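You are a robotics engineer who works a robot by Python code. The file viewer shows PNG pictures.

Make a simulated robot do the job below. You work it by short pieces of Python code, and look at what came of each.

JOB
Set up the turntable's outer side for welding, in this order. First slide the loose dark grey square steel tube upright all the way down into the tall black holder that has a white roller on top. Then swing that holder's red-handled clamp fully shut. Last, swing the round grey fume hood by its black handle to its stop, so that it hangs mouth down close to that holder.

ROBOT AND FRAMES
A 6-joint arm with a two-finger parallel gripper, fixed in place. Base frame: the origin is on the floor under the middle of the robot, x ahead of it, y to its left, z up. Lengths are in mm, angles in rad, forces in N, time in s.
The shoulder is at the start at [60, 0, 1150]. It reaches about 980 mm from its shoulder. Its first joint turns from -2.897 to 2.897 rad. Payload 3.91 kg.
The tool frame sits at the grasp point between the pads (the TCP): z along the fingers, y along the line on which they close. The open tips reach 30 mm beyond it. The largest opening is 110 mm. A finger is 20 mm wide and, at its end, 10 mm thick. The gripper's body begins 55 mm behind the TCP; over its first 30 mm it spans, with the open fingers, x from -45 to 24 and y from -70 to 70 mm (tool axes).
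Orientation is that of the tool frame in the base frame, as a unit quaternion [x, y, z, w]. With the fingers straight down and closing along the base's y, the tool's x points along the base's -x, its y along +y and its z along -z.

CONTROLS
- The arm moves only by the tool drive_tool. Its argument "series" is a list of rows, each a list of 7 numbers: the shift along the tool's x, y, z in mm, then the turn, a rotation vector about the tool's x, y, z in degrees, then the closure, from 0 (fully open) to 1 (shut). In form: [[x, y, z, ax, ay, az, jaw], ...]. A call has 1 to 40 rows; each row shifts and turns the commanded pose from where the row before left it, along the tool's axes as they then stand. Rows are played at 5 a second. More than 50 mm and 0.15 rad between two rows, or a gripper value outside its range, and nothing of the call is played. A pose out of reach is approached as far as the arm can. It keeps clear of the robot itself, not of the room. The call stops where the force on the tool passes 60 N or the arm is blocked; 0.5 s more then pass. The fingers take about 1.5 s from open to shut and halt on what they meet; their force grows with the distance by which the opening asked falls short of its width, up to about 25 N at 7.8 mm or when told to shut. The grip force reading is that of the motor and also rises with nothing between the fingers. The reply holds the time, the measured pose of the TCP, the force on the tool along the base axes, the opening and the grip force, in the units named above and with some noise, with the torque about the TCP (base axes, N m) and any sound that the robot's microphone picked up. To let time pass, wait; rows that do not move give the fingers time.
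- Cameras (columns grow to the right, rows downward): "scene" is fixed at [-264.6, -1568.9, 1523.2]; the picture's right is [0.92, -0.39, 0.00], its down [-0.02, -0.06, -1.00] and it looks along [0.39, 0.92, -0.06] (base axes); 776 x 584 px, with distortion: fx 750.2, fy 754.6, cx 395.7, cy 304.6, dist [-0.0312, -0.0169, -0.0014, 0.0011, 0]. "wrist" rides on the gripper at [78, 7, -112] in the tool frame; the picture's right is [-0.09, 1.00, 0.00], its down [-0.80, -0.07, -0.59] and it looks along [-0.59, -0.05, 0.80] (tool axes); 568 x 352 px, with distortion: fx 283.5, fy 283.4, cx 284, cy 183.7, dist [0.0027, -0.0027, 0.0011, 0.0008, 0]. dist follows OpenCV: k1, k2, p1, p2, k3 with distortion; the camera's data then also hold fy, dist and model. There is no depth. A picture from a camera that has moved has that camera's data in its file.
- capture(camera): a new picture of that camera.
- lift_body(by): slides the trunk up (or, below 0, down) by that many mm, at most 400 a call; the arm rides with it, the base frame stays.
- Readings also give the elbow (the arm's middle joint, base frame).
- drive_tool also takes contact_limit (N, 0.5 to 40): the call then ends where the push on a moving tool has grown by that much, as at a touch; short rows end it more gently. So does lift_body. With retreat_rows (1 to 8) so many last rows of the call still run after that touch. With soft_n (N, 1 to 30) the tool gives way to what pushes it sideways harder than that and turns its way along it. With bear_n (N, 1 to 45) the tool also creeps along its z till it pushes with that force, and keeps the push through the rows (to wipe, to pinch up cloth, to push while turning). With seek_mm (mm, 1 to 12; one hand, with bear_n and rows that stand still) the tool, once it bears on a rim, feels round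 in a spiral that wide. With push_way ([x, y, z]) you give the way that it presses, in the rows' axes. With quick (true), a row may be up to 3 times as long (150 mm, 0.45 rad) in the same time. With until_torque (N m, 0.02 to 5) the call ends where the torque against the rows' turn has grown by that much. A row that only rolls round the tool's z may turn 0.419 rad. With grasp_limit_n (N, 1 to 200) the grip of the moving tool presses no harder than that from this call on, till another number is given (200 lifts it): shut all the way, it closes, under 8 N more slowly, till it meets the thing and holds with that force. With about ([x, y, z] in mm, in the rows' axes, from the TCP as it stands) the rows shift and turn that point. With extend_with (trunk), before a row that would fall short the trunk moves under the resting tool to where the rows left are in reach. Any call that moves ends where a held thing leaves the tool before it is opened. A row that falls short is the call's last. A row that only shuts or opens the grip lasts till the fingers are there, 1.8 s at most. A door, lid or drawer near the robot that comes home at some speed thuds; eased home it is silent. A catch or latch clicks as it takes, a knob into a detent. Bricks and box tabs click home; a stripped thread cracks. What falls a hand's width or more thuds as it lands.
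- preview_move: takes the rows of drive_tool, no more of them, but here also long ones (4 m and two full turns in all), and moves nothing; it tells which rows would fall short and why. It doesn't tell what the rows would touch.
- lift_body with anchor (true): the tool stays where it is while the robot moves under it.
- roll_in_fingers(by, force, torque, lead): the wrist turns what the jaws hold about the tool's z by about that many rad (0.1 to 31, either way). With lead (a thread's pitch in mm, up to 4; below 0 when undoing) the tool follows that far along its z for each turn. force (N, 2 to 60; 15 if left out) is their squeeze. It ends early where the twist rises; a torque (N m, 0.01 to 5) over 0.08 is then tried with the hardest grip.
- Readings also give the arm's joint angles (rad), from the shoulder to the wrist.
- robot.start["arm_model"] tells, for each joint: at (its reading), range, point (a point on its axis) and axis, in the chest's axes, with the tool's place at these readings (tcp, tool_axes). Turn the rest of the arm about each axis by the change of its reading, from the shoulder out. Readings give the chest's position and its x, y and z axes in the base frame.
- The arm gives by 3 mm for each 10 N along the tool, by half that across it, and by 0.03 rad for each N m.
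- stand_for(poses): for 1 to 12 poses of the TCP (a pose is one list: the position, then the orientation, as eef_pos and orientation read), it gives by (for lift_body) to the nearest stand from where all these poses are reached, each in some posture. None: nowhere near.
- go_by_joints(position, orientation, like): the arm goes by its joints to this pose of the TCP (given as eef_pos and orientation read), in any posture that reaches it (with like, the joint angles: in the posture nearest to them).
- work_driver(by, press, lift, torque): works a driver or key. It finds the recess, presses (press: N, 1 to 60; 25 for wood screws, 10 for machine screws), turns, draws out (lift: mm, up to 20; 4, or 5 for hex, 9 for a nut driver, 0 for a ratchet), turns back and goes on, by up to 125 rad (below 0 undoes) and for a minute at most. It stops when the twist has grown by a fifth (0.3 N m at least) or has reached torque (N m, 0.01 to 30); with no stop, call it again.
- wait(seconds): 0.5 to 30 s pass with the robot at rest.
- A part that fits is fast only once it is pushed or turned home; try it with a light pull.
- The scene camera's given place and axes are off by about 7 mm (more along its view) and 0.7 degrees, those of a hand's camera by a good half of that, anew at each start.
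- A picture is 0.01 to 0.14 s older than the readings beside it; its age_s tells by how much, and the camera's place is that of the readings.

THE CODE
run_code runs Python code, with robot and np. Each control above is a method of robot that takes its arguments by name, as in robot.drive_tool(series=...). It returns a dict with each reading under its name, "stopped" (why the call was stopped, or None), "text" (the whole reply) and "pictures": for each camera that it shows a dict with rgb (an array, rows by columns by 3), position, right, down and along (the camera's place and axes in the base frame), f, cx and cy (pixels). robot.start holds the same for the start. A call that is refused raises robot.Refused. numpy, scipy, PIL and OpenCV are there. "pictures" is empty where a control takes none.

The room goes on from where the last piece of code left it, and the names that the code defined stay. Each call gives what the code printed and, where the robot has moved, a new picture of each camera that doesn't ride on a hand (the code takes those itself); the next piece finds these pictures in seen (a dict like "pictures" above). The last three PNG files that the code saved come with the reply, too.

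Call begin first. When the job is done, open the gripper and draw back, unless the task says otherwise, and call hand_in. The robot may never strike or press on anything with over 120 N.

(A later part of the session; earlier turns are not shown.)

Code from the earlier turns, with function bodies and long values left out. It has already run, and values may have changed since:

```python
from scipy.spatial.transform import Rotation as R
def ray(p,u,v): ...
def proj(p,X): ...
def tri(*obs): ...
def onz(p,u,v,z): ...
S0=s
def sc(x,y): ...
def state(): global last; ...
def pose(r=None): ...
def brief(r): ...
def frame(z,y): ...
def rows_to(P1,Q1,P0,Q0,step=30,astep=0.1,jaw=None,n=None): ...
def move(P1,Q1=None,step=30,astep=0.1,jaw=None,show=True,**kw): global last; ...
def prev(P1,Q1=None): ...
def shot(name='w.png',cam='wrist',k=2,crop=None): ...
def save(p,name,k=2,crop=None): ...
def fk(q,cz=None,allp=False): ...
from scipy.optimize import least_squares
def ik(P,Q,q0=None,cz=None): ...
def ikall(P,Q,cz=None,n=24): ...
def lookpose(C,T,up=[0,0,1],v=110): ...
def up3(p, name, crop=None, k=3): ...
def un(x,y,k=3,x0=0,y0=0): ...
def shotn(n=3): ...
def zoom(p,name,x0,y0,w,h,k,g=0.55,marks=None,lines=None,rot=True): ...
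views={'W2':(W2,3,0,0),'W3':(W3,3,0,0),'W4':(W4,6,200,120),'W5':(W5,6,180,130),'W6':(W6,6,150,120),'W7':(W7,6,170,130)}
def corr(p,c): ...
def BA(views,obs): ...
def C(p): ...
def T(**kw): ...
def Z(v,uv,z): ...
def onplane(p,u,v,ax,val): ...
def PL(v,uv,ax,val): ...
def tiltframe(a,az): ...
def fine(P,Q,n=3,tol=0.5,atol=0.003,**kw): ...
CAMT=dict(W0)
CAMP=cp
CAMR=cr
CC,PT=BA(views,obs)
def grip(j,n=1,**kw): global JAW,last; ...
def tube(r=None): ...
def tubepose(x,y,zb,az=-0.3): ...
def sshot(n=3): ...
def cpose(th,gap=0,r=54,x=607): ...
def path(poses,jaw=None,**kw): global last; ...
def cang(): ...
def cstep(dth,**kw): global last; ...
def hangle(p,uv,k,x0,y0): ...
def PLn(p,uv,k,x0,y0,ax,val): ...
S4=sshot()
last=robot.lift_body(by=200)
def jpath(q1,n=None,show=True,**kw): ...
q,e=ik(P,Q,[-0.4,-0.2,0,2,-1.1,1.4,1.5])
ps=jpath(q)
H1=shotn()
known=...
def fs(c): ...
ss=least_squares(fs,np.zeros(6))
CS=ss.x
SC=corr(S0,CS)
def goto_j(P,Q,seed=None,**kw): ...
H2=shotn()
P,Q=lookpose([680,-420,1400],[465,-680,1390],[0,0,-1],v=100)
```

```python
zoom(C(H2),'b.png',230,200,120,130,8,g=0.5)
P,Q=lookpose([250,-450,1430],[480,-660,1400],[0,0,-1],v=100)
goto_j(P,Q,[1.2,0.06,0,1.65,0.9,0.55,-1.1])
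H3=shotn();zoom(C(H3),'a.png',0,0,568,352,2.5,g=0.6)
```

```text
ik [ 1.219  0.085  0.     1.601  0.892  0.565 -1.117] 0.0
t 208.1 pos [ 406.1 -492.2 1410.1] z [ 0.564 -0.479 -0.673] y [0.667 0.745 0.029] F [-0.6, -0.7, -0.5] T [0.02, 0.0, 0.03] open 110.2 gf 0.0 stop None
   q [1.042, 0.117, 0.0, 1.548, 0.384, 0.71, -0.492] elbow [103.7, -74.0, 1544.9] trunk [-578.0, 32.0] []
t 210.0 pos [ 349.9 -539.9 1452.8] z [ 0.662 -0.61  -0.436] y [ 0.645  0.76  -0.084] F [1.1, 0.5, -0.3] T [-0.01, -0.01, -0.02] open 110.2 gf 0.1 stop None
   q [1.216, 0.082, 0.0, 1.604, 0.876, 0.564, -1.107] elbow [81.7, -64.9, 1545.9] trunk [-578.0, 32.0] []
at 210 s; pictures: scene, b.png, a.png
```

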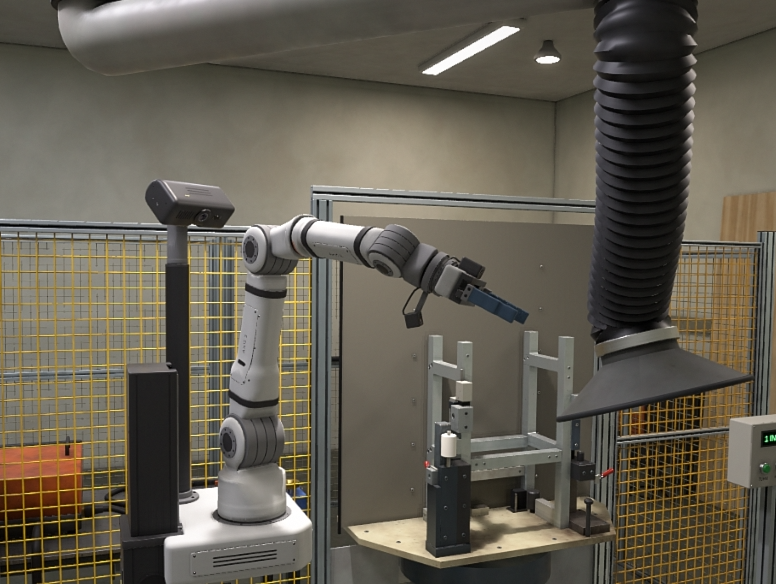

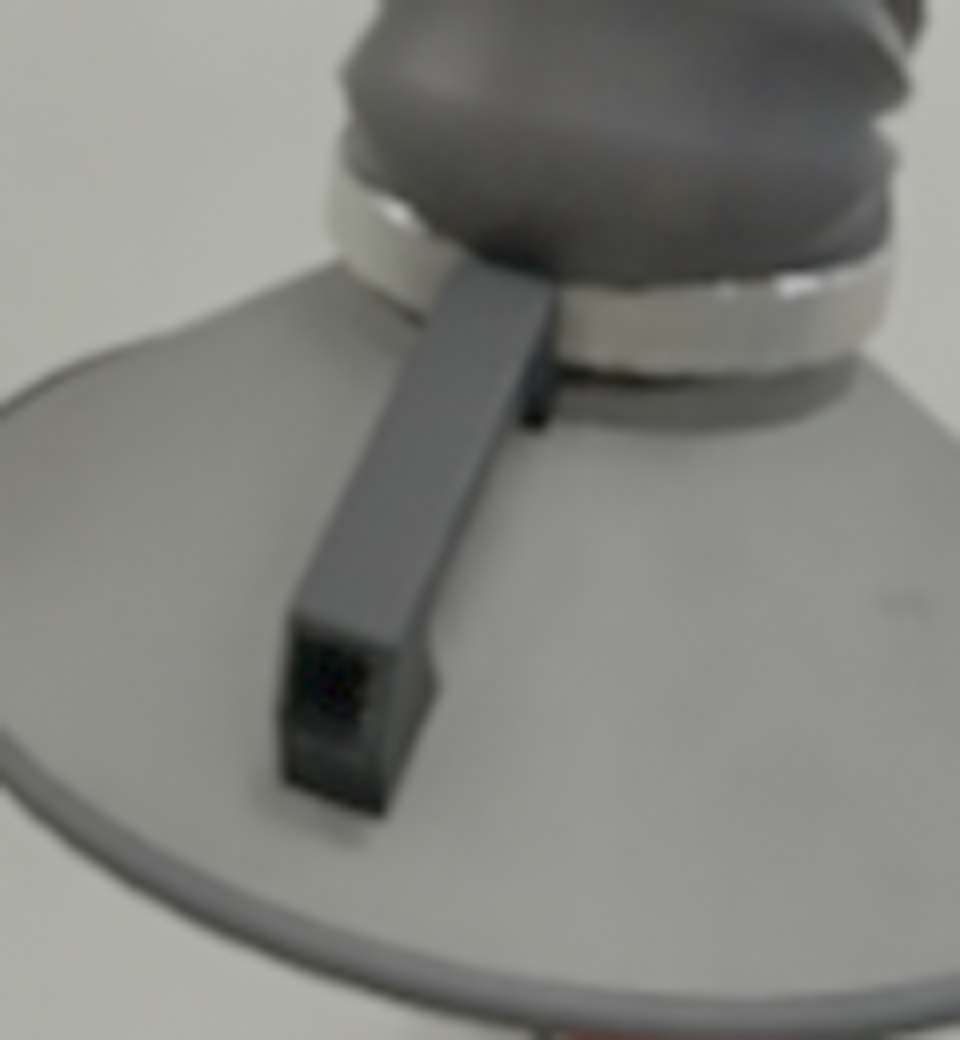

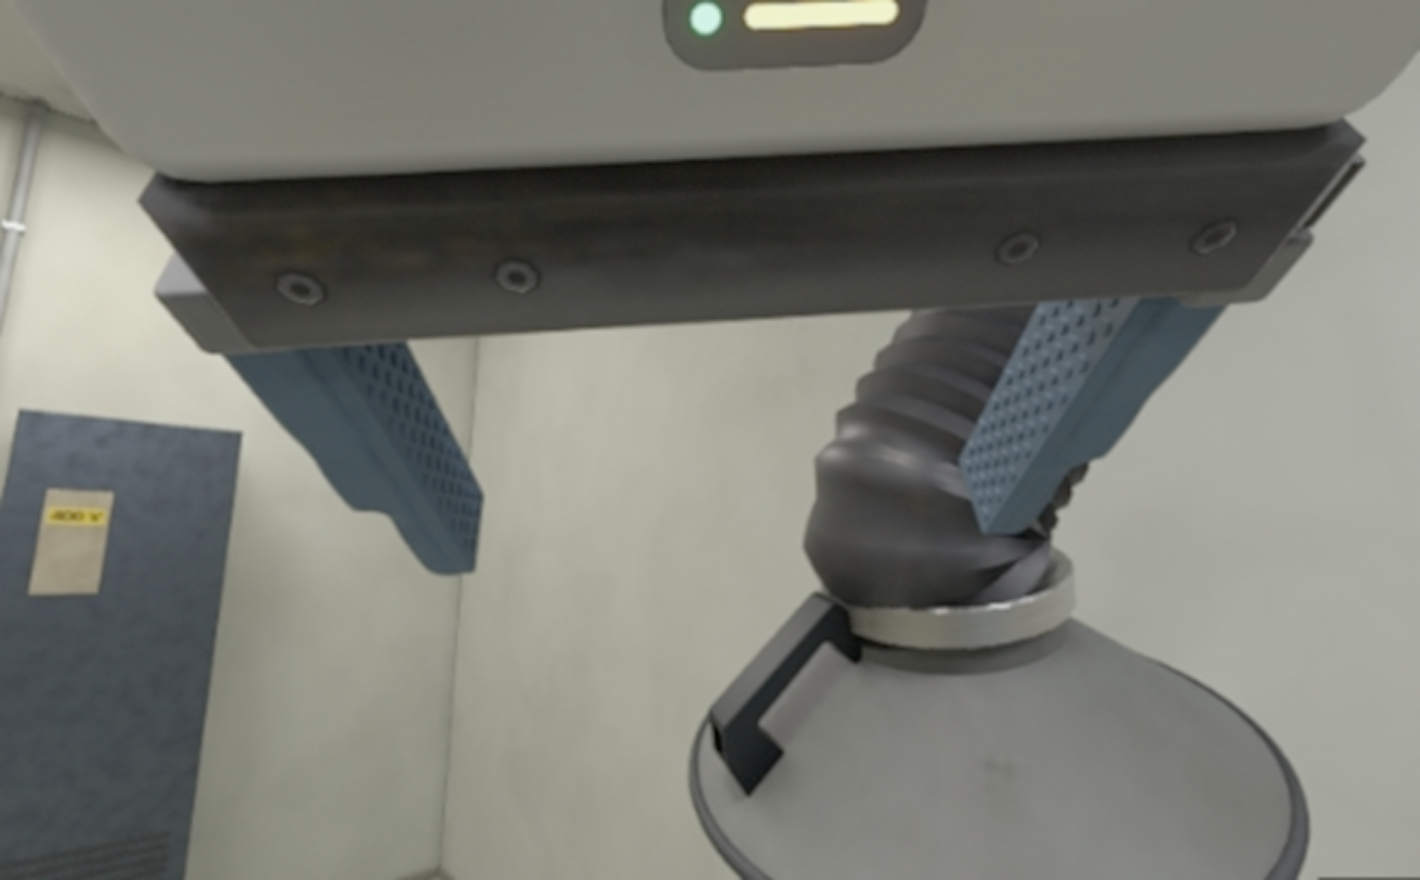

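```python
zoom(C(H3),'a.png',270,225,100,100,10,g=0.5)
zoom(S4,'s.png',0,0,400,130,3.5,g=0.7,rot=False)
for up in ([0,0,-1],[0,0,1],[0,1,0],[0,-1,0]):
    P,Q=lookpose([330,-420,1480],[-250,-160,2050],up,v=100)
    print(up,P.round(),Q.as_matrix()[:,2].round(2),ikall(P,Q,n=12))
```

```text
[0, 0, -1] [ 263. -390. 1595.] [-0.85  0.38  0.37] []
[0, 0, 1] [ 218. -370. 1541.] [-0.43  0.19  0.88] []
[0, 1, 0] [ 233. -414. 1576.] [-0.56  0.61  0.55] []
[0, -1, 0] [ 248. -346. 1560.] [-0.71 -0.04  0.7 ] []
at 210 s; pictures: a.png, s.png
```

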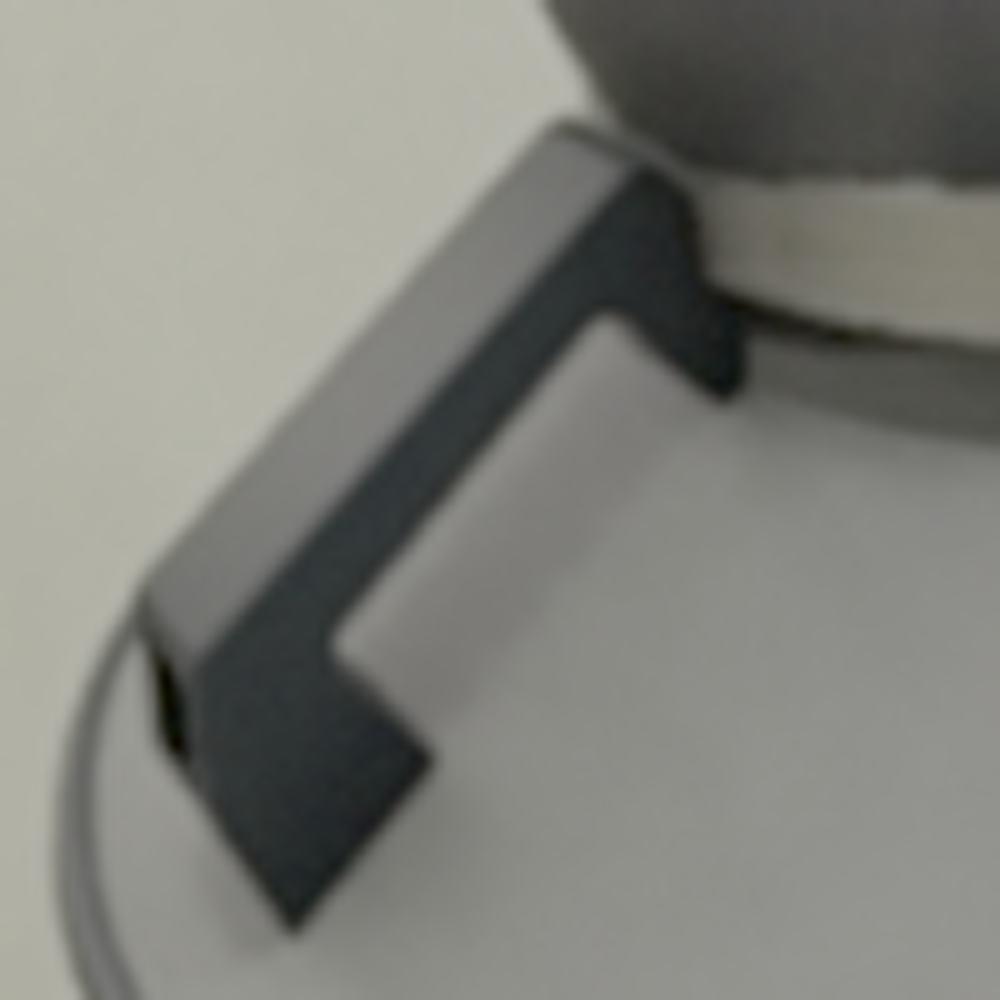

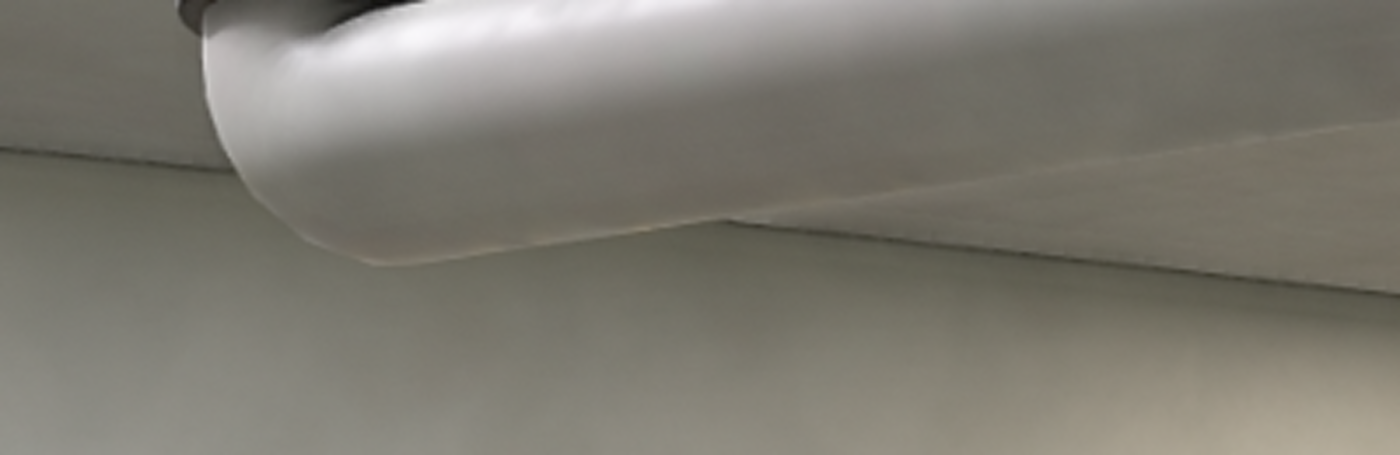

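```python
views['H2']=(H2,8,230,200);views['H3']=(H3,10,270,225)
HP={}
for n,a,b in [('UL',(478,262),(557,125)),('UR',(555,288),(642,168)),('LL',(297,613),(147,587)),('LR',(398,645),(200,668)),('f1',(385,817),(295,937)),('f2',(438,685),(437,760)),('f3',(535,428),(725,405))]:
    X,e=T(H2=a,H3=b);HP[n]=X;print(n,X,e)
hb=(HP['UL']+HP['UR']-HP['LL']-HP['LR'])/2;print('len',np.linalg.norm(hb));hb/=np.linalg.norm(hb)
hw=(HP['UL']+HP['LL']-HP['UR']-HP['LR'])/2;print('w',np.linalg.norm(hw));hw-=hb*(hb@hw);hw/=np.linalg.norm(hw)
hn=np.cross(hb,hw);hn*=np.sign(hn[2]);hc=np.mean([HP[k] for k in('UL','UR','LL','LR')],0)
print(hc,'bar',hb.round(3),'width',hw.round(3),'normal',hn.round(3))
for k in HP:print(k,(np.array([hb,hw,hn])@(HP[k]-hc)).round(1))
for q in ([1.2,0.08,0,1.0,0,-1.5,0],[0.3,0.1,0,0.9,0,-1.6,0],[0.3,0.1,0,0.9,0,-1.6,2.8]):
    X,Qq=fk(np.array(q));print(X.round(),Qq.as_matrix().round(2))
```

```text
UL [ 459.4 -698.4 1413.5] [0.6, 0.6]
UR [ 446.3 -696.6 1409.4] [0.3, 0.3]
LL [ 489.4 -664.3 1364. ] [0.1, 0.1]
LR [ 473.9 -657.7 1360.1] [0.5, 0.5]
f1 [ 475.5 -672.9 1331.1] [0.5, 0.5]
f2 [ 466.8 -685.5 1347.7] [0.2, 0.2]
f3 [ 448.5 -713.  1383.6] [0.7, 0.7]
len 67.8384109483706
w 15.43146136955274
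[ 467.25 -679.25 1386.75] bar [-0.425 -0.538  0.728] width [ 0.903 -0.304  0.302] normal [0.059 0.786 0.615]
UL [33.1  6.8  0.9]
UR [34.7 -6.8 -0.9]
LL [-34.    8.6  -0.9]
LR [-33.8  -8.6   0.9]
f1 [-47.4 -11.3 -28.8]
f2 [-24.9 -10.3 -29. ]
f3 [ 23.8  -7.6 -29.6]
[ 167. -275. 1942.] [[ 0.33  0.93 -0.15]
 [-0.85  0.36  0.38]
 [ 0.41  0.    0.91]]
[ 301.  -75. 1946.] [[ 0.79  0.3  -0.54]
 [-0.24  0.96  0.17]
 [ 0.56  0.    0.83]]
[ 301.  -75. 1946.] [[-0.64 -0.54 -0.54]
 [ 0.55 -0.82  0.17]
 [-0.53 -0.19  0.83]]
at 210 s; pictures: none, as the robot has not moved
```

```python
tgt=np.array([-250,-160,2030.])
def camof(P,Q):
    p=dict(CAMT);p['position']=P+Q.apply(CAMP);p['right'],p['down'],p['along']=(Q.as_matrix()@CAMR).T;return p
rs=np.random.RandomState(1);best=[]
qn=np.array(last['joint angles'])
for i in range(6000):
    q=np.array([rs.uniform(-0.1,0.9),rs.uniform(0,0.4),0,rs.uniform(1.3,2.0),rs.uniform(-2.7,2.7),rs.uniform(1.2,1.9),rs.uniform(-2.8,2.8)])
    P,Q=fk(q);p=camof(P,Q);d=tgt-p['position']
    if d@p['along']<200 or P[2]>1720:continue
    uv=proj(p,tgt)[0]
    if 200<uv[0]<360 and 50<uv[1]<170: best.append((np.abs(q-qn).sum(),q.round(2),P.round(),uv.round()))
best.sort(key=lambda a:a[0])
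for b in best[:10]:print(b)
```

```text
(np.float64(3.843643397710993), array([ 0.39,  0.07,  0.  ,  1.94,  1.24,  1.82, -2.15]), array([ 450.,   43., 1387.]), array([254., 158.]))
(np.float64(3.991913576549433), array([ 0.84,  0.31,  0.  ,  1.94,  1.69,  1.72, -2.18]), array([ 519., -208., 1353.]), array([210., 101.]))
(np.float64(5.976830274145131), array([ 0.41,  0.38,  0.  ,  1.39, -2.05,  1.22, -2.18]), array([ 579., -409., 1549.]), array([219., 169.]))
(np.float64(6.060809782732436), array([0.03, 0.3 , 0.  , 1.68, 0.98, 1.74, 2.19]), array([ 497.,  154., 1322.]), array([357., 137.]))
(np.float64(6.078849529960199), array([0.1 , 0.22, 0.  , 1.55, 0.93, 1.86, 2.31]), array([ 487.,  118., 1396.]), array([325., 160.]))
(np.float64(6.587084573683855), array([-0.05,  0.12,  0.  ,  1.81,  0.22,  1.7 ,  2.19]), array([ 409.,   63., 1274.]), array([359., 109.]))
(np.float64(6.820890078270104), array([ 0.21,  0.16,  0.  ,  1.48, -0.41,  1.59,  2.2 ]), array([ 486., -176., 1365.]), array([339.,  54.]))
(np.float64(7.08617428537992), array([ 0.67,  0.33,  0.  ,  1.9 , -1.88,  1.82,  0.89]), array([ 315., -446., 1402.]), array([211., 131.]))
(np.float64(7.378975609890964), array([ 0.04,  0.1 ,  0.  ,  1.56, -0.91,  1.31,  2.52]), array([ 545., -174., 1422.]), array([290.,  99.]))
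at 210 s; pictures: none, as the robot has not moved
```

```python
best=[]
for i in range(20000):
    q=np.array([rs.uniform(-0.1,1.0),rs.uniform(0,0.6),0,rs.uniform(0.9,1.9),rs.uniform(-2.7,2.7),rs.uniform(1.5,1.95),rs.uniform(-2.8,2.8)])
    P,Q=fk(q);p=camof(P,Q);d=tgt-p['position']
    if d@p['along']<200 or P[2]>1740:continue
    uv=np.array([284+283*(d@p['right'])/(d@p['along']),184+283*(d@p['down'])/(d@p['along'])])
    if 200<uv[0]<360 and 50<uv[1]<180: best.append((np.abs(q-qn).sum(),q.round(2),P.round(),uv.round(),Q.apply([0,0,1]).round(2)))
best.sort(key=lambda a:a[0])
for b in best[:10]:print(b)
```

```text
(np.float64(6.805556726076579), array([ 0.93,  0.06,  0.  ,  1.57, -2.6 ,  1.86, -2.79]), array([ 208., -367., 1737.]), array([315., 178.]), array([-0.54, -0.1 ,  0.84]))
(np.float64(8.19616633919114), array([ 0.88,  0.14,  0.  ,  1.32, -2.14,  1.95,  2.01]), array([ 175., -390., 1712.]), array([237., 169.]), array([-0.87, -0.18,  0.46]))
(np.float64(9.465522176024669), array([ 0.88,  0.41,  0.  ,  1.02, -2.29,  1.94,  2.58]), array([ 246., -449., 1707.]), array([287., 166.]), array([-0.82, -0.11,  0.56]))
(np.float64(9.55878621711677), array([ 0.96,  0.49,  0.  ,  0.92, -2.1 ,  1.95,  2.74]), array([ 206., -495., 1667.]), array([352., 177.]), array([-0.91, -0.1 ,  0.4 ]))
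(np.float64(9.858774174032689), array([ 0.84,  0.58,  0.  ,  1.07, -2.58,  1.93,  2.53]), array([ 360., -487., 1642.]), array([200., 173.]), array([-0.56, -0.12,  0.82]))
at 210 s; pictures: none, as the robot has not moved
```

```python
def sp(x,y): return ((x+.5)/3.5-.5,(y+.5)/3.5-.5)
d1=ray(SC,*sp(420,261))[1];d2=ray(SC,*sp(1380,123))[1]
nrm=np.cross(d1,d2);dirp=np.cross(nrm,[0,0,1]);dirp/=np.linalg.norm(dirp);dirp*=np.sign(dirp[0]);print('pipe dir',dirp,np.degrees(np.arctan2(dirp[1],dirp[0])))
# hose axis: planes from each view
def plane(p,a,b):
    o,da=ray(p,*a);db=ray(p,*b)[1];n=np.cross(da,db);n/=np.linalg.norm(n);return n,n@o
n1,c1=plane(SC,(645,20),(636,250))
n2,c2=plane(C(H2),un(836,315,2.5),un(790,440,2.5))
for z in (1500,1600,1700,1850,1950):
    X=np.linalg.solve(np.array([n1,n2,[0,0,1]]),[c1,c2,z]);print(X.round())
for (u,v,w) in[(645,20,102),(645,150,97),(636,250,88)]:
    o,d=ray(SC,u,v);t=(c2-n2@o)/(n2@d);X=o+t*d;print(X.round(),'dia',w/750*((X-o)@SC['along'])*0.95)
o,dp=ray(SC,92,5);print(o,dp/dp[1])
```

```text
pipe dir [ 0.6586332  -0.75246416  0.        ] -48.80428418773466
[ 412. -766. 1500.]
[ 368. -820. 1600.]
[ 323. -875. 1700.]
[ 257. -956. 1850.]
[  213. -1010.  1950.]
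[ 284. -923. 1790.] dia 102.46078323535474
[ 338. -865. 1664.] dia 107.5314405924059
[ 390. -793. 1549.] dia 107.90845178353095
[ -269.8881039  -1569.51271306  1533.37772076] [0.01028245 1.         0.30715218]
at 210 s; pictures: none, as the robot has not moved
```

```python
def hgrasp(phi=0,back=0,depth=21):
    z=-(np.cos(np.radians(phi))*hn+np.sin(np.radians(phi))*hb)
    Q=frame(z,hw)
    tip=hc+z*depth/np.cos(np.radians(phi))
    return tip-z*(30+back),Q
def swing(P,Q,piv,a):
    Rz=R.from_rotvec([0,0,np.radians(a)]);pv=np.array([piv[0],piv[1],0.])
    return pv+Rz.apply(P-pv),Rz*Q
for phi in(-15,0,15):
  for piv in((-258,-430),(-255,-160)):
    q=np.array([0.6,0.3,0,1.2,-0.8,1.2,1.0]);print(phi,piv,hgrasp(phi)[1].apply([1,0,0]).round(2))
    for a in(0,20,40,60,75):
        P,Q=swing(*hgrasp(phi),piv,a);q,e=ik(P,Q,q);print('  ',a,P.round(),q,e)
```

```text
-15 (-258, -430) [ 0.39  0.32 -0.86]
   0 [ 469. -672. 1390.] [ 0.833  0.71   0.     0.846 -1.054  0.992  1.593] 0.0
   20 [ 508. -409. 1390.] [ 0.493  0.175  0.     1.674 -1.255  0.864  1.924] 0.0
   40 [ 454. -148. 1390.] [-0.05  -0.249  0.     2.125 -1.258  1.032  2.025] 0.0
   60 [ 315.   78. 1390.] [-1.06  -0.446  0.     2.267 -1.117  1.643  2.217] 0.0
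   75 [ 164.  209. 1390.] [-1.793 -0.262  0.     2.135 -0.912  2.003  2.507] 0.0
-15 (-255, -160) [ 0.39  0.32 -0.86]
   0 [ 469. -672. 1390.] [ 0.833  0.71   0.     0.846 -1.054  0.992  1.593] 0.0
   20 [ 600. -393. 1390.] [ 0.389  0.371  0.     1.401 -1.201  0.985  1.876] 0.0
   40 [ 628.  -87. 1390.] [-0.159  0.198  0.     1.645 -1.228  1.142  2.028] 0.0
   60 [ 550.  211. 1390.] [-0.763  0.195  0.     1.648 -1.188  1.372  2.12 ] 0.0
   75 [ 427.  406. 1390.] [-1.186  0.307  0.     1.494 -1.151  1.531  2.143] 0.0
0 (-258, -430) [ 0.42  0.54 -0.73]
   0 [ 468. -672. 1392.] [ 0.883  0.766  0.     0.619 -0.655  1.107  1.255] 0.0
   20 [ 507. -409. 1392.] [ 0.562  0.17   0.     1.558 -0.797  0.831  1.505] 0.0
   40 [ 454. -149. 1392.] [ 0.059 -0.272  0.     2.021 -0.869  0.929  1.657] 0.0
   60 [ 315.   77. 1392.] [-0.948 -0.516  0.     2.187 -0.912  1.49   2.028] 0.0
   75 [ 164.  208. 1392.] [-1.755 -0.359  0.     2.087 -0.796  1.866  2.426] 0.0
0 (-255, -160) [ 0.42  0.54 -0.73]
   0 [ 468. -672. 1392.] [ 0.883  0.766  0.     0.619 -0.655  1.107  1.255] 0.0
   20 [ 599. -394. 1392.] [ 0.448  0.365  0.     1.288 -0.804  0.963  1.537] 0.0
   40 [ 628.  -88. 1392.] [-0.092  0.168  0.     1.56  -0.895  1.057  1.751] 0.0
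   60 [ 550.  210. 1392.] [-0.701  0.145  0.     1.59  -0.925  1.257  1.929] 0.0
   75 [ 427.  406. 1392.] [-1.134  0.248  0.     1.455 -0.918  1.411  2.008] 0.0
15 (-258, -430) [ 0.43  0.72 -0.54]
   0 [ 467. -674. 1393.] [ 0.944  0.94   0.     0.196 -0.331  1.397  0.999] 10.2
   20 [ 507. -412. 1393.] [ 0.645  0.21   0.     1.411 -0.371  0.943  1.128] 0.0
   40 [ 454. -151. 1393.] [ 0.197 -0.249  0.     1.906 -0.441  0.948  1.258] 0.0
   60 [ 316.   76. 1393.] [-0.747 -0.554  0.     2.112 -0.633  1.344  1.762] 0.0
   75 [ 165.  207. 1393.] [-1.659 -0.452  0.     2.054 -0.652  1.709  2.306] 0.0
15 (-255, -160) [ 0.43  0.72 -0.54]
   0 [ 467. -674. 1393.] [ 0.944  0.94   0.     0.196 -0.331  1.397  0.999] 10.2
   20 [ 599. -396. 1393.] [ 0.524  0.404  0.     1.135 -0.421  1.065  1.223] 0.0
   40 [ 628.  -90. 1393.] [-1.000e-03  1.750e-01  0.000e+00  1.457e+00 -5.290e-01  1.063e+00
  1.451e+00] 0.0
   60 [ 551.  208. 1393.] [-0.61   0.122  0.     1.523 -0.619  1.193  1.699] 0.0
   75 [ 428.  404. 1393.] [-1.053  0.207  0.     1.414 -0.65   1.32   1.838] 0.0
at 210 s; pictures: none, as the robot has not moved
```

```python
JAW=0.5
move([380,-470,1460],step=20,show=False)
P,Q=hgrasp(-10,back=110)
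goto_j(P,Q,[0.7,0.4,0,1.2,-0.9,1.1,1.5])
P,Q=hgrasp(-10,back=55)
move(P,Q,step=10,contact_limit=4);state()
H4=shotn();top=np.array([HP[k] for k in('UL','UR','LR','LL','UL')])
zoom(C(H4),'a.png',150,100,270,250,4,g=0.6,lines=[top])
```

```text
ik [ 0.725  0.53   0.     0.969 -0.963  1.114  1.554] 0.0
t 216.1 pos [ 460.5 -545.6 1411.6] z [ 0.141 -0.697 -0.703] y [0.99  0.098 0.101] F [0.3, 0.1, 0.8] T [-0.01, -0.02, 0.02] open 54.7 gf 0.0 stop None
   q [0.826, 0.368, 0.0, 1.182, -0.476, 0.934, 0.843] elbow [182.6, -133.4, 1510.5] trunk [-578.0, 32.0] []
t 218.0 pos [ 483.5 -576.5 1444.3] z [-0.125 -0.866 -0.483] y [ 0.905 -0.299  0.302] F [0.3, -1.0, -0.1] T [0.0, 0.05, 0.0] open 54.7 gf 0.1 stop None
   q [0.726, 0.525, 0.0, 0.972, -0.956, 1.11, 1.546] elbow [231.5, -156.7, 1478.4] trunk [-578.0, 32.0] []
t 221.1 pos [ 474.9 -625.3 1417.1] z [-0.134 -0.866 -0.482] y [ 0.901 -0.309  0.304] F [0.1, -0.1, 0.5] T [0.05, 0.02, 0.0] open 54.7 gf 0.1 stop None
   q [0.792, 0.618, 0.0, 0.894, -0.942, 1.058, 1.527] elbow [243.8, -187.3, 1454.2] trunk [-578.0, 32.0] []
at 222 s; pictures: scene, a.png
```

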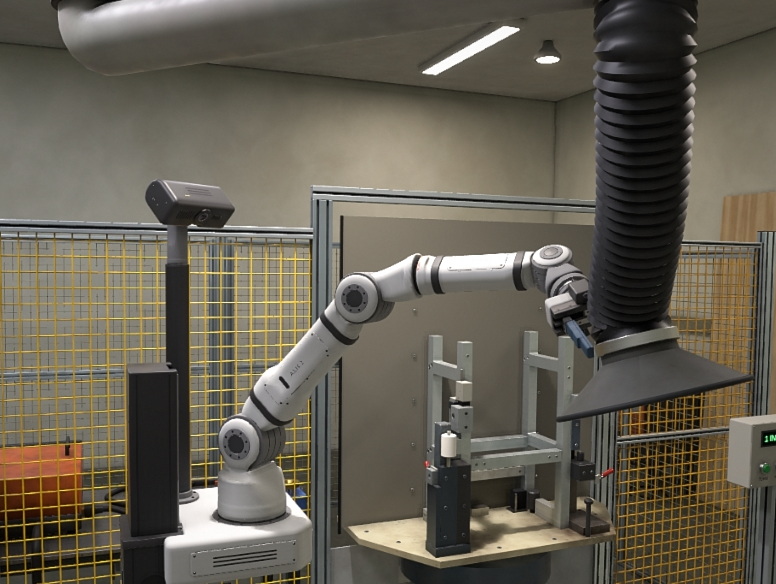

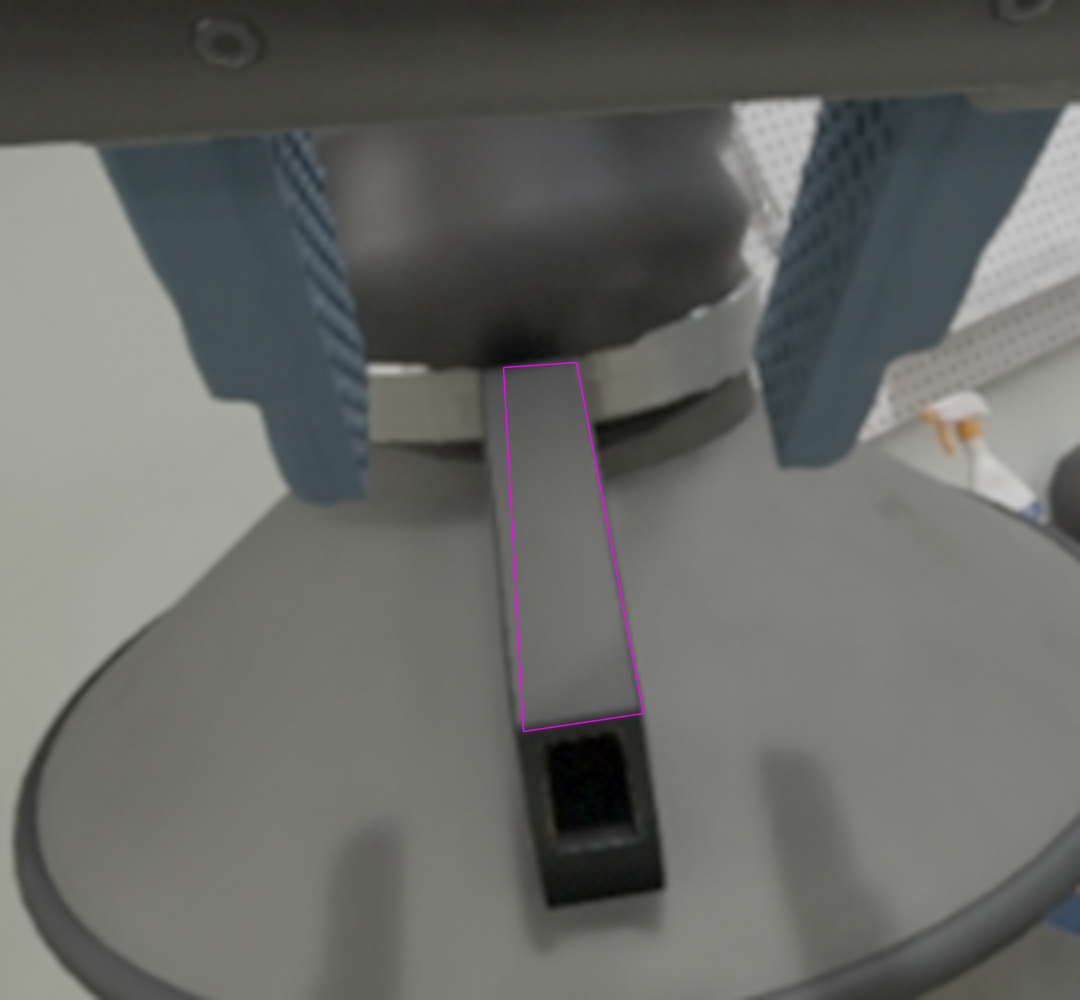

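```python
views['H4']=(H4,4,150,100)
for n,a,b,c in [('UL',(472,260),(557,125),(483,368)),('UR',(555,288),(642,168),(585,361)),('LL',(297,613),(147,587),(518,731)),('LR',(398,645),(200,668),(643,712)),('f1',(385,817),(295,937),(663,887))]:
    X,e=T(H2=a,H3=b,H4=c);HP[n]=X;print(n,X,e)
HP['f1L']=T(H2=(283,783),H4=(548,907))[0];print(HP['f1L'])
side=np.array([HP[k] for k in('UR','LR','f1','f2','f3')]);nn=np.linalg.svd(side-side.mean(0))[2][2];nn*=np.sign(nn[0]);print('side normal',nn.round(3))
hb=(HP['UL']+HP['UR']-HP['LL']-HP['LR'])/2;hb/=np.linalg.norm(hb)
w=(HP['UL']+HP['LL']-HP['UR']-HP['LR'])/2;print(np.linalg.norm(w),(w/np.linalg.norm(w)).round(3))
hw=nn+w/np.linalg.norm(w);hw-=hb*(hb@hw);hw/=np.linalg.norm(hw)
hn=np.cross(hb,hw);hn*=np.sign(hn[2]);hc=np.mean([HP[k] for k in('UL','UR','LL','LR')],0)
print(hc,'bar',hb.round(3),'width',hw.round(3),'normal',hn.round(3))
for k in HP:print(k,(np.array([hb,hw,hn])@(HP[k]-hc)).round(1))
P,Q=hgrasp(-10,back=0,depth=20)
move(P,Q,step=5,contact_limit=4);state();brief(last)
H5=shotn();top=np.array([HP[k] for k in('UL','UR','LR','LL','UL')])
zoom(C(H5),'a.png',150,100,270,250,4,g=0.6,lines=[top])
```

```text
UL [ 461.3 -701.  1413.9] [1.0, 1.2, 1.2]
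UR [ 445.7 -695.4 1409.3] [0.9, 0.3, 0.7]
LL [ 489.7 -664.8 1364. ] [0.4, 0.1, 0.3]
LR [ 473.9 -657.7 1360.2] [0.4, 0.5, 0.1]
f1 [ 475.6 -673.2 1331. ] [0.5, 0.5, 0.1]
[ 491.7 -680.2 1334.7]
side normal [ 0.914 -0.313  0.257]
17.44856727642704 [ 0.9   -0.364  0.241]
[ 467.65  -679.725 1386.85 ] bar [-0.417 -0.544  0.729] width [ 0.902 -0.345  0.258] normal [0.111 0.765 0.635]
UL [33.9  8.6  0.2]
UR [34.  -8.6 -0.2]
LL [-33.9   8.8  -0.6]
LR [-34.   -8.8   0.6]
f1 [-47.5  -9.5 -29.6]
f2 [-25.   -8.9 -29.4]
f3 [ 23.7  -6.6 -29.6]
f1L [-47.8   8.4 -30.8]
t 224.3 pos [ 470.2 -671.7 1392.5] z [-0.179 -0.852 -0.492] y [ 0.904 -0.34   0.259] F [0.3, 0.8, -0.4] T [-0.01, 0.01, 0.0] open 54.7 gf 0.0 stop None
   q [0.84, 0.768, 0.0, 0.689, -0.906, 1.098, 1.422] elbow [263.7, -228.6, 1415.9] trunk [-578.0, 32.0] []
t 224.9 pos [ 470.4 -671.8 1392.4] z [-0.179 -0.852 -0.492] y [ 0.904 -0.34   0.259] F [0.7, 0.2, 1.1] T [0.01, -0.01, 0.04] open 54.7 gf 0.1 stop None
   q [0.84, 0.766, 0.0, 0.689, -0.908, 1.098, 1.422] elbow [263.7, -228.6, 1415.9] trunk [-578.0, 32.0] []
at 225 s; pictures: scene, a.png
```

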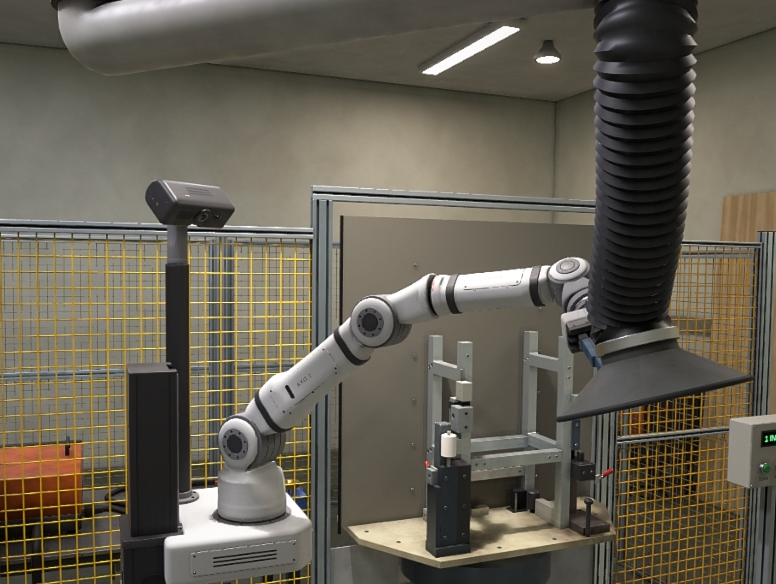

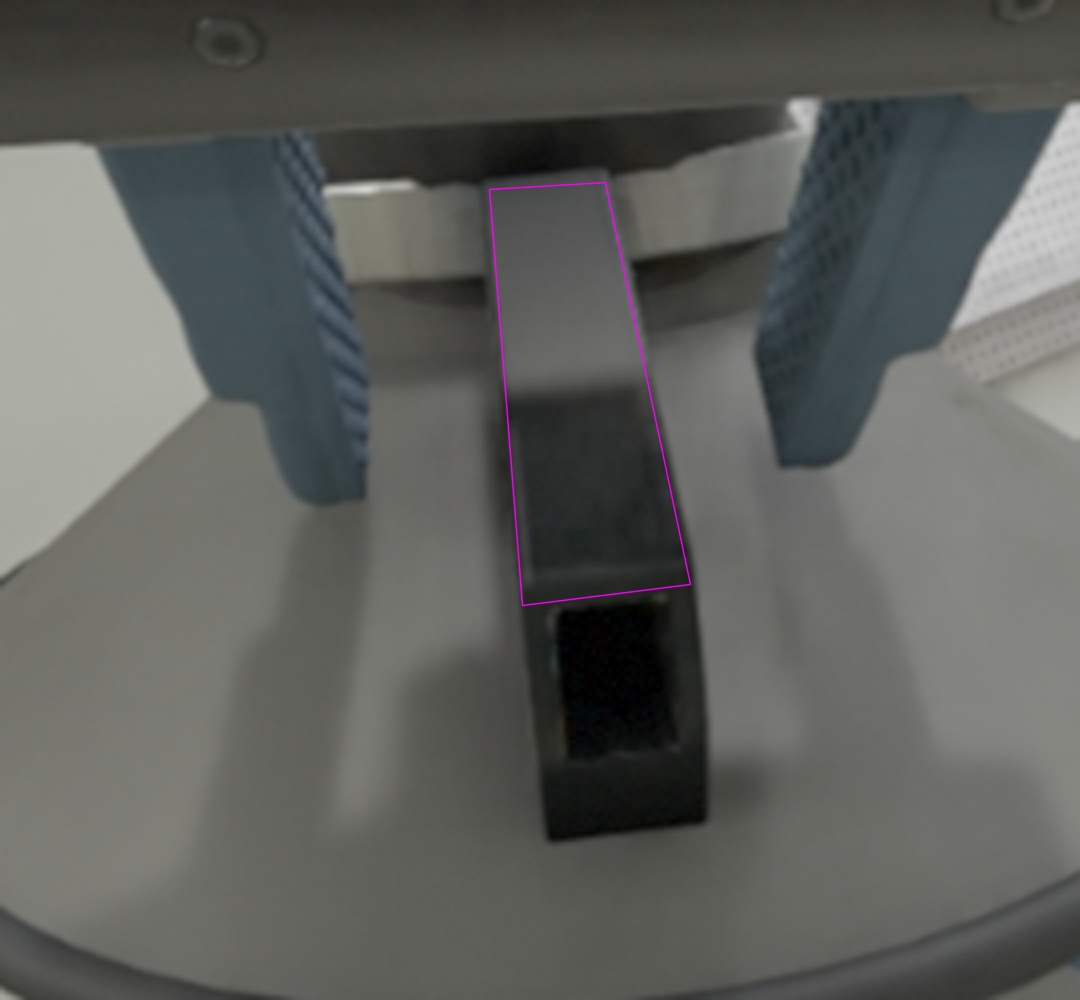

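```python
grip(0.8,3);grip(1.0,4);state();brief(last)
H6=shotn();Ph0,Qh0=pose();LOG=[(Ph0,Qh0,np.array(last['wrist_force']))]
S5=sshot()
PV=np.array([-257,-330.])
def hstep(da,n,**kw):
    global last
    P0,Q0=pose()
    ps=[swing(P0,Q0,PV,da*(i+1)/n) for i in range(n)]
    rows=[];P,Q=P0,Q0
    for P1,Q1 in ps: rows+=rows_to(P1,Q1,P,Q,n=1,jaw=1.0);P,Q=P1,Q1
    last=robot.drive_tool(series=rows,**kw);st=last['stopped'];F1=last['wrist_force'];tx=last['text']
    state();P,Q=pose();LOG.append((P,Q,np.array(last['wrist_force'])))
    r=np.r_[P[:2]-PV,0];r/=np.linalg.norm(r);t=np.cross([0,0,1],r);F=np.array(last['wrist_force'])
    print(P,'rot',np.degrees((Q*Qh0.inv()).as_rotvec()).round(1),'F rad/tan/z',np.array([F@r,F@t,F[2]]).round(1),'T',last['ft_torque'],'open',last['opening'],st,[l for l in tx.split('\n') if l.split(':')[0] not in robot.start and 'mean' not in l and 'joints allow' not in l])
    return st
for i in range(3):
    if hstep(0.75,3,contact_limit=20):break
```

```text
t 227.0 pos [ 469.9 -672.6 1390.9] z [-0.181 -0.847 -0.5  ] y [ 0.9   -0.348  0.262] F [-0.8, -0.3, -0.4] T [0.0, -0.01, 0.02] open 21.7 gf 0.0 stop None
   q [0.84, 0.778, 0.0, 0.663, -0.895, 1.117, 1.414] elbow [265.0, -229.3, 1410.1] trunk [-578.0, 32.0] []
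t 229.3 pos [ 470.3 -672.3 1390.8] z [-0.192 -0.843 -0.502] y [ 0.903 -0.353  0.247] F [1.4, -1.6, 1.4] T [0.42, 0.33, -0.12] open 19.3 gf 23.6 stop None
   q [0.838, 0.785, 0.0, 0.651, -0.897, 1.129, 1.398] elbow [267.3, -230.4, 1406.7] trunk [-578.0, 32.0] []
t 229.8 pos [ 470.4 -672.3 1390.8] z [-0.192 -0.843 -0.502] y [ 0.903 -0.353  0.247] F [2.5, -2.2, 1.9] T [0.3, 0.34, -0.16] open 19.3 gf 23.4 stop None
   q [0.838, 0.785, 0.0, 0.651, -0.897, 1.129, 1.398] elbow [268.3, -230.8, 1408.5] trunk [-578.0, 32.0] []
[ 474.3 -662.1 1391.6] rot [0.  0.1 0.8] F rad/tan/z [ 4.1 -2.7  2.6] T [0.27, 0.54, -0.24] open 19.3 None []
[ 479.1 -651.8 1391.2] rot [-0.1  0.4  1.5] F rad/tan/z [ 4.8 -1.1  1.4] T [0.01, 0.49, -0.13] open 19.2 None []
[ 482.9 -642.7 1391.2] rot [-0.1  0.3  2.1] F rad/tan/z [ 5.3 -1.5  1.2] T [0.07, 0.45, -0.15] open 19.2 None []
at 234 s; pictures: scene
```

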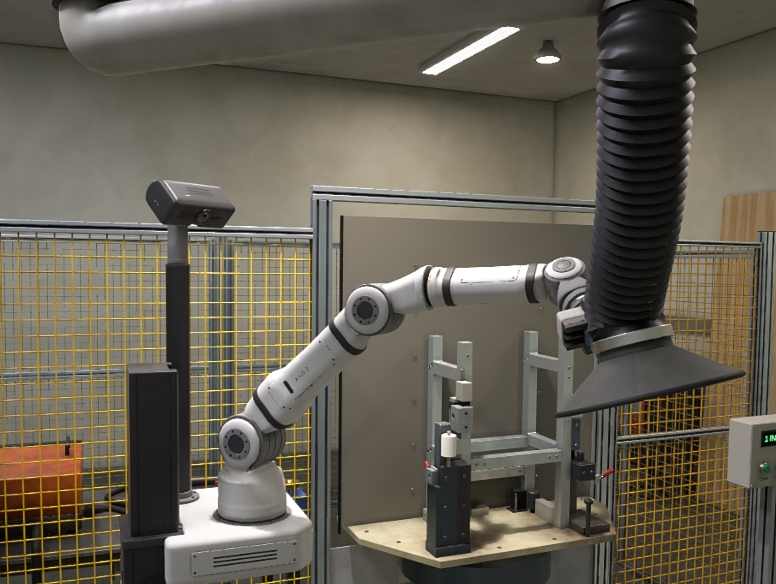

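```python
def relax():
    global last
    P,Q=pose();F=np.array(last['wrist_force']);Tq=np.array(last['ft_torque'])
    r=np.r_[P[:2]-PV,0];r/=np.linalg.norm(r)
    d=r*(F@r)/5+np.array([0,0,F[2]/5]);a=np.clip(Tq*0.025,-0.02,0.02)
    return d,a
def fitpiv(free=False):
    X=np.array([l[0][:2] for l in LOG])
    def f(x): return np.r_[(np.linalg.norm(X-x[:2],axis=1)-x[2])/0.5,(x[0]-(-269.9+0.0103*(x[1]+1569.5)))/12,(x[1]+300)/150]
    s=least_squares(f,[PV[0],PV[1],800]);return s.x,np.abs(s.fun[:-2]).max()*.5
def hstep(da,n,rel=True,**kw):
    global last
    P0,Q0=pose();d,a=relax() if rel else (np.zeros(3),np.zeros(3))
    ps=[swing(P0+d*(i+1)/n,R.from_rotvec(a*(i+1)/n)*Q0,PV,da*(i+1)/n) for i in range(n)]
    rows=[];P,Q=P0,Q0
    for P1,Q1 in ps: rows+=rows_to(P1,Q1,P,Q,n=1,jaw=1.0);P,Q=P1,Q1
    last=robot.drive_tool(series=rows,**kw);st=last['stopped'];F1=last['wrist_force'];tx=last['text']
    state();P,Q=pose();LOG.append((P,Q,np.array(last['wrist_force'])))
    r=np.r_[P[:2]-PV,0];r/=np.linalg.norm(r);t=np.cross([0,0,1],r);F=np.array(last['wrist_force'])
    print(P,'rot',np.degrees((Q*Qh0.inv()).as_rotvec()).round(1),'F r/t/z',np.array([F@r,F@t,F[2]]).round(1),'T',last['ft_torque'],'open',last['opening'],st,[l for l in tx.split('\n') if l.split(':')[0] not in robot.start and 'mean' not in l and 'joints allow' not in l])
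    return st
for i in range(6):
    st=hstep(2.0,6,contact_limit=15)
    x,e=fitpiv();PV=x[:2];print('   piv',x.round(),round(e,1))
    if st:break
H7=shotn();zoom(C(H7),'a.png',150,100,270,250,3,g=0.6)
```

```text
[ 495.1 -616.6 1390.3] rot [-0.   0.7  3.9] F r/t/z [ 2.2 -1.6 -0.2] T [0.13, 0.29, -0.28] open 19.4 None []
   piv [-257. -313.  811.] 0.7
[ 504.6 -590.2 1391.3] rot [-0.   0.8  5.5] F r/t/z [ 4.  -1.9  0.4] T [0.25, 0.29, -0.33] open 19.2 None []
   piv [-257. -314.  811.] 0.7
[ 514.9 -563.2 1391. ] rot [0.1 1.  7.1] F r/t/z [ 1.6 -0.8  0.9] T [0.02, 0.12, -0.15] open 19.2 None []
   piv [-258. -308.  814.] 0.8
[ 525.  -537.1 1391.9] rot [0.1 1.1 8.8] F r/t/z [ 3.2 -1.2 -0.5] T [0.02, -0.02, -0.15] open 19.2 None []
   piv [-261. -298.  820.] 1.1
[ 532.3 -508.4 1393. ] rot [ 0.2  1.2 10.8] F r/t/z [ 3.5 -2.   1.3] T [-0.04, 0.0, -0.07] open 19.2 None []
   piv [-262. -297.  821.] 1.1
[ 539.2 -481.1 1392. ] rot [-0.   1.2 12.7] F r/t/z [ 3.  -1.7  1.1] T [0.09, 0.02, -0.22] open 19.2 None []
   piv [-262. -296.  822.] 1.2
at 247 s; pictures: scene, a.png
```

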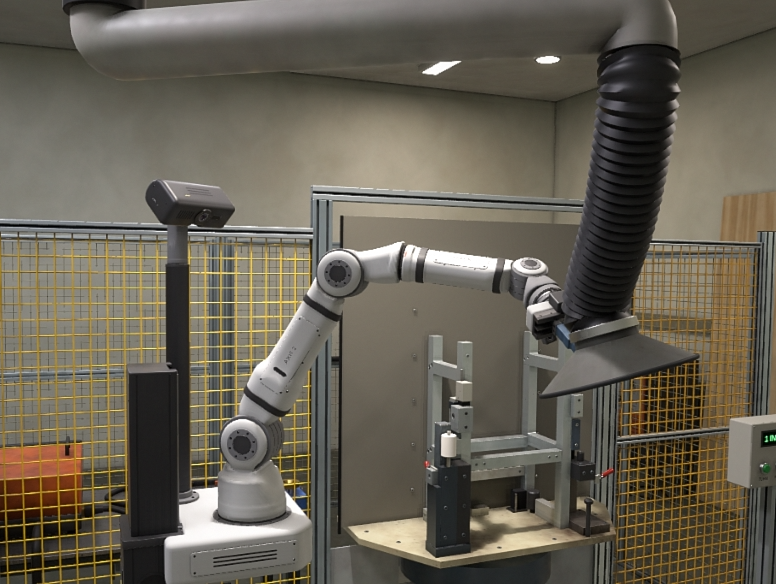

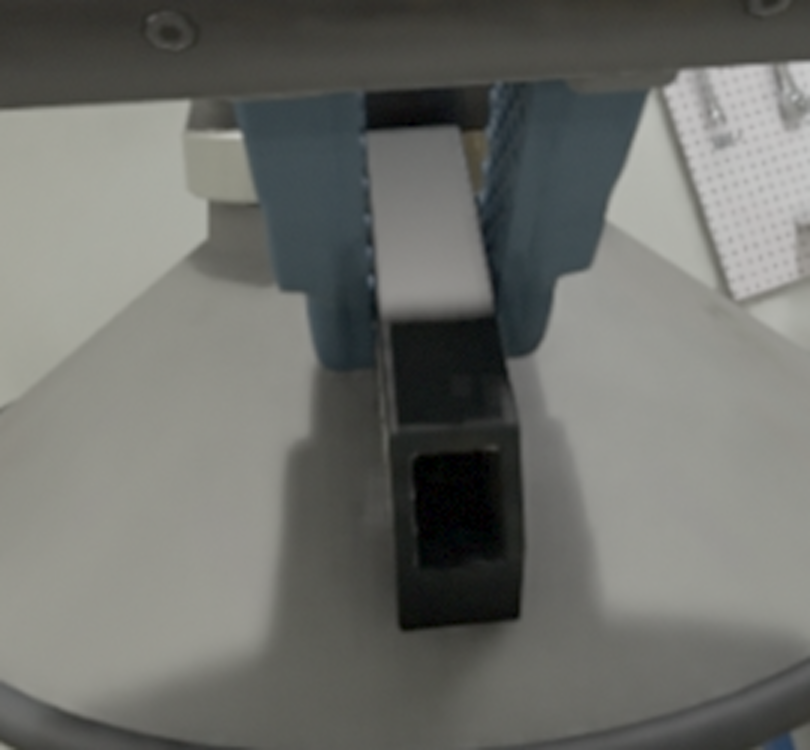

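```python
P0,Q0=pose();q=np.array(last['joint angles'])
for a in (15,30,45,55,65):
    P,Q=swing(P0,Q0,PV,a);q,e=ik(P,Q,q);print(a,P.round(),q,e,fk(q,allp=True)[[3,5]].round().tolist())
for i in range(9):
    st=hstep(3.0,8,contact_limit=12)
    x,e=fitpiv();PV=x[:2];print('   piv',x.round(),round(e,1))
    if st:break
brief(last)
```

```text
15 [ 560. -267. 1392.] [ 0.205  0.15   0.     1.65  -1.096  1.068  1.818] 0.0 [[155.0, -20.0, 1542.0], [516.0, -95.0, 1495.0]]
30 [ 524.  -56. 1392.] [-0.258 -0.036  0.     1.867 -1.099  1.228  1.945] 0.0 [[83.0, 6.0, 1553.0], [438.0, 100.0, 1494.0]]
45 [ 435.  140. 1392.] [-0.816 -0.095  0.     1.927 -1.053  1.48   2.086] 0.0 [[60.0, -0.0, 1554.0], [311.0, 267.0, 1495.0]]
55 [ 349.  254. 1392.] [-1.187 -0.046  0.     1.877 -1.003  1.643  2.182] 0.0 [[67.0, 18.0, 1553.0], [205.0, 358.0, 1495.0]]
65 [ 244.  352. 1392.] [-1.515  0.062  0.     1.758 -0.954  1.773  2.256] 0.0 [[64.0, 62.0, 1549.0], [84.0, 430.0, 1494.0]]
[ 549.7 -438.8 1391. ] rot [ 0.1  1.4 15.4] F r/t/z [ 3.8 -0.6 -2.1] T [-0.27, 0.08, -0.32] open 19.2 None []
   piv [-271. -290.  833.] 1.4
[ 555.8 -397.  1392.1] rot [-0.1  1.3 18.1] F r/t/z [-0.4 -1.7  0.4] T [-0.15, 0.0, 0.02] open 19.2 None []
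   piv [-275. -287.  837.] 1.4
[ 560.5 -353.2 1391.6] rot [-0.3  1.4 21. ] F r/t/z [ 2.5 -0.3 -4.9] T [-0.17, -0.1, 0.04] open 19.2 None []
   piv [-277. -286.  840.] 1.5
[ 563.  -307.2 1391. ] rot [-0.9  1.3 24.2] F r/t/z [ 1.5 -0.7  2.9] T [-0.12, 0.13, -0.13] open 19.2 None []
   piv [-280. -285.  843.] 1.5
[ 561.9 -263.2 1392.2] rot [-0.9  1.4 26.9] F r/t/z [ 3.  -1.4  2.9] T [0.1, 0.05, 0.01] open 19.2 None []
   piv [-274. -287.  837.] 1.5
[ 560.3 -219.7 1391.6] rot [-1.1  1.4 30. ] F r/t/z [ 1.9 -1.4  2.5] T [-0.08, -0.06, 0.05] open 19.2 None []
   piv [-275. -286.  838.] 1.5
[ 557.9 -177.2 1390.8] rot [-1.1  1.4 32.7] F r/t/z [ 1.8 -2.1  0.1] T [0.07, 0.06, -0.06] open 19.2 None []
   piv [-287. -283.  850.] 1.4
[ 551.9 -131.4 1390.6] rot [-1.2  1.4 35.9] F r/t/z [ 1.5 -2.7  0. ] T [-0.14, -0.07, 0.0] open 19.2 None []
   piv [-298. -280.  861.] 1.4
[ 542.5  -88.2 1391.8] rot [-1.3  1.4 38.9] F r/t/z [ 1.9 -3.1 -0.3] T [0.0, 0.04, 0.0] open 19.2 None []
   piv [-300. -279.  864.] 1.5
t 271.9 pos [ 542.5  -88.2 1391.8] z [ 0.373 -0.791 -0.485] y [0.927 0.299 0.224] F [2.5, -2.6, -0.3] T [0.0, 0.04, 0.0] open 19.2 gf 22.9 stop None
   q [-0.182, 0.019, 0.0, 1.813, -1.119, 1.22, 1.944] elbow [104.2, 9.0, 1552.5] trunk [-578.0, 32.0] []
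at 272 s; pictures: scene
```

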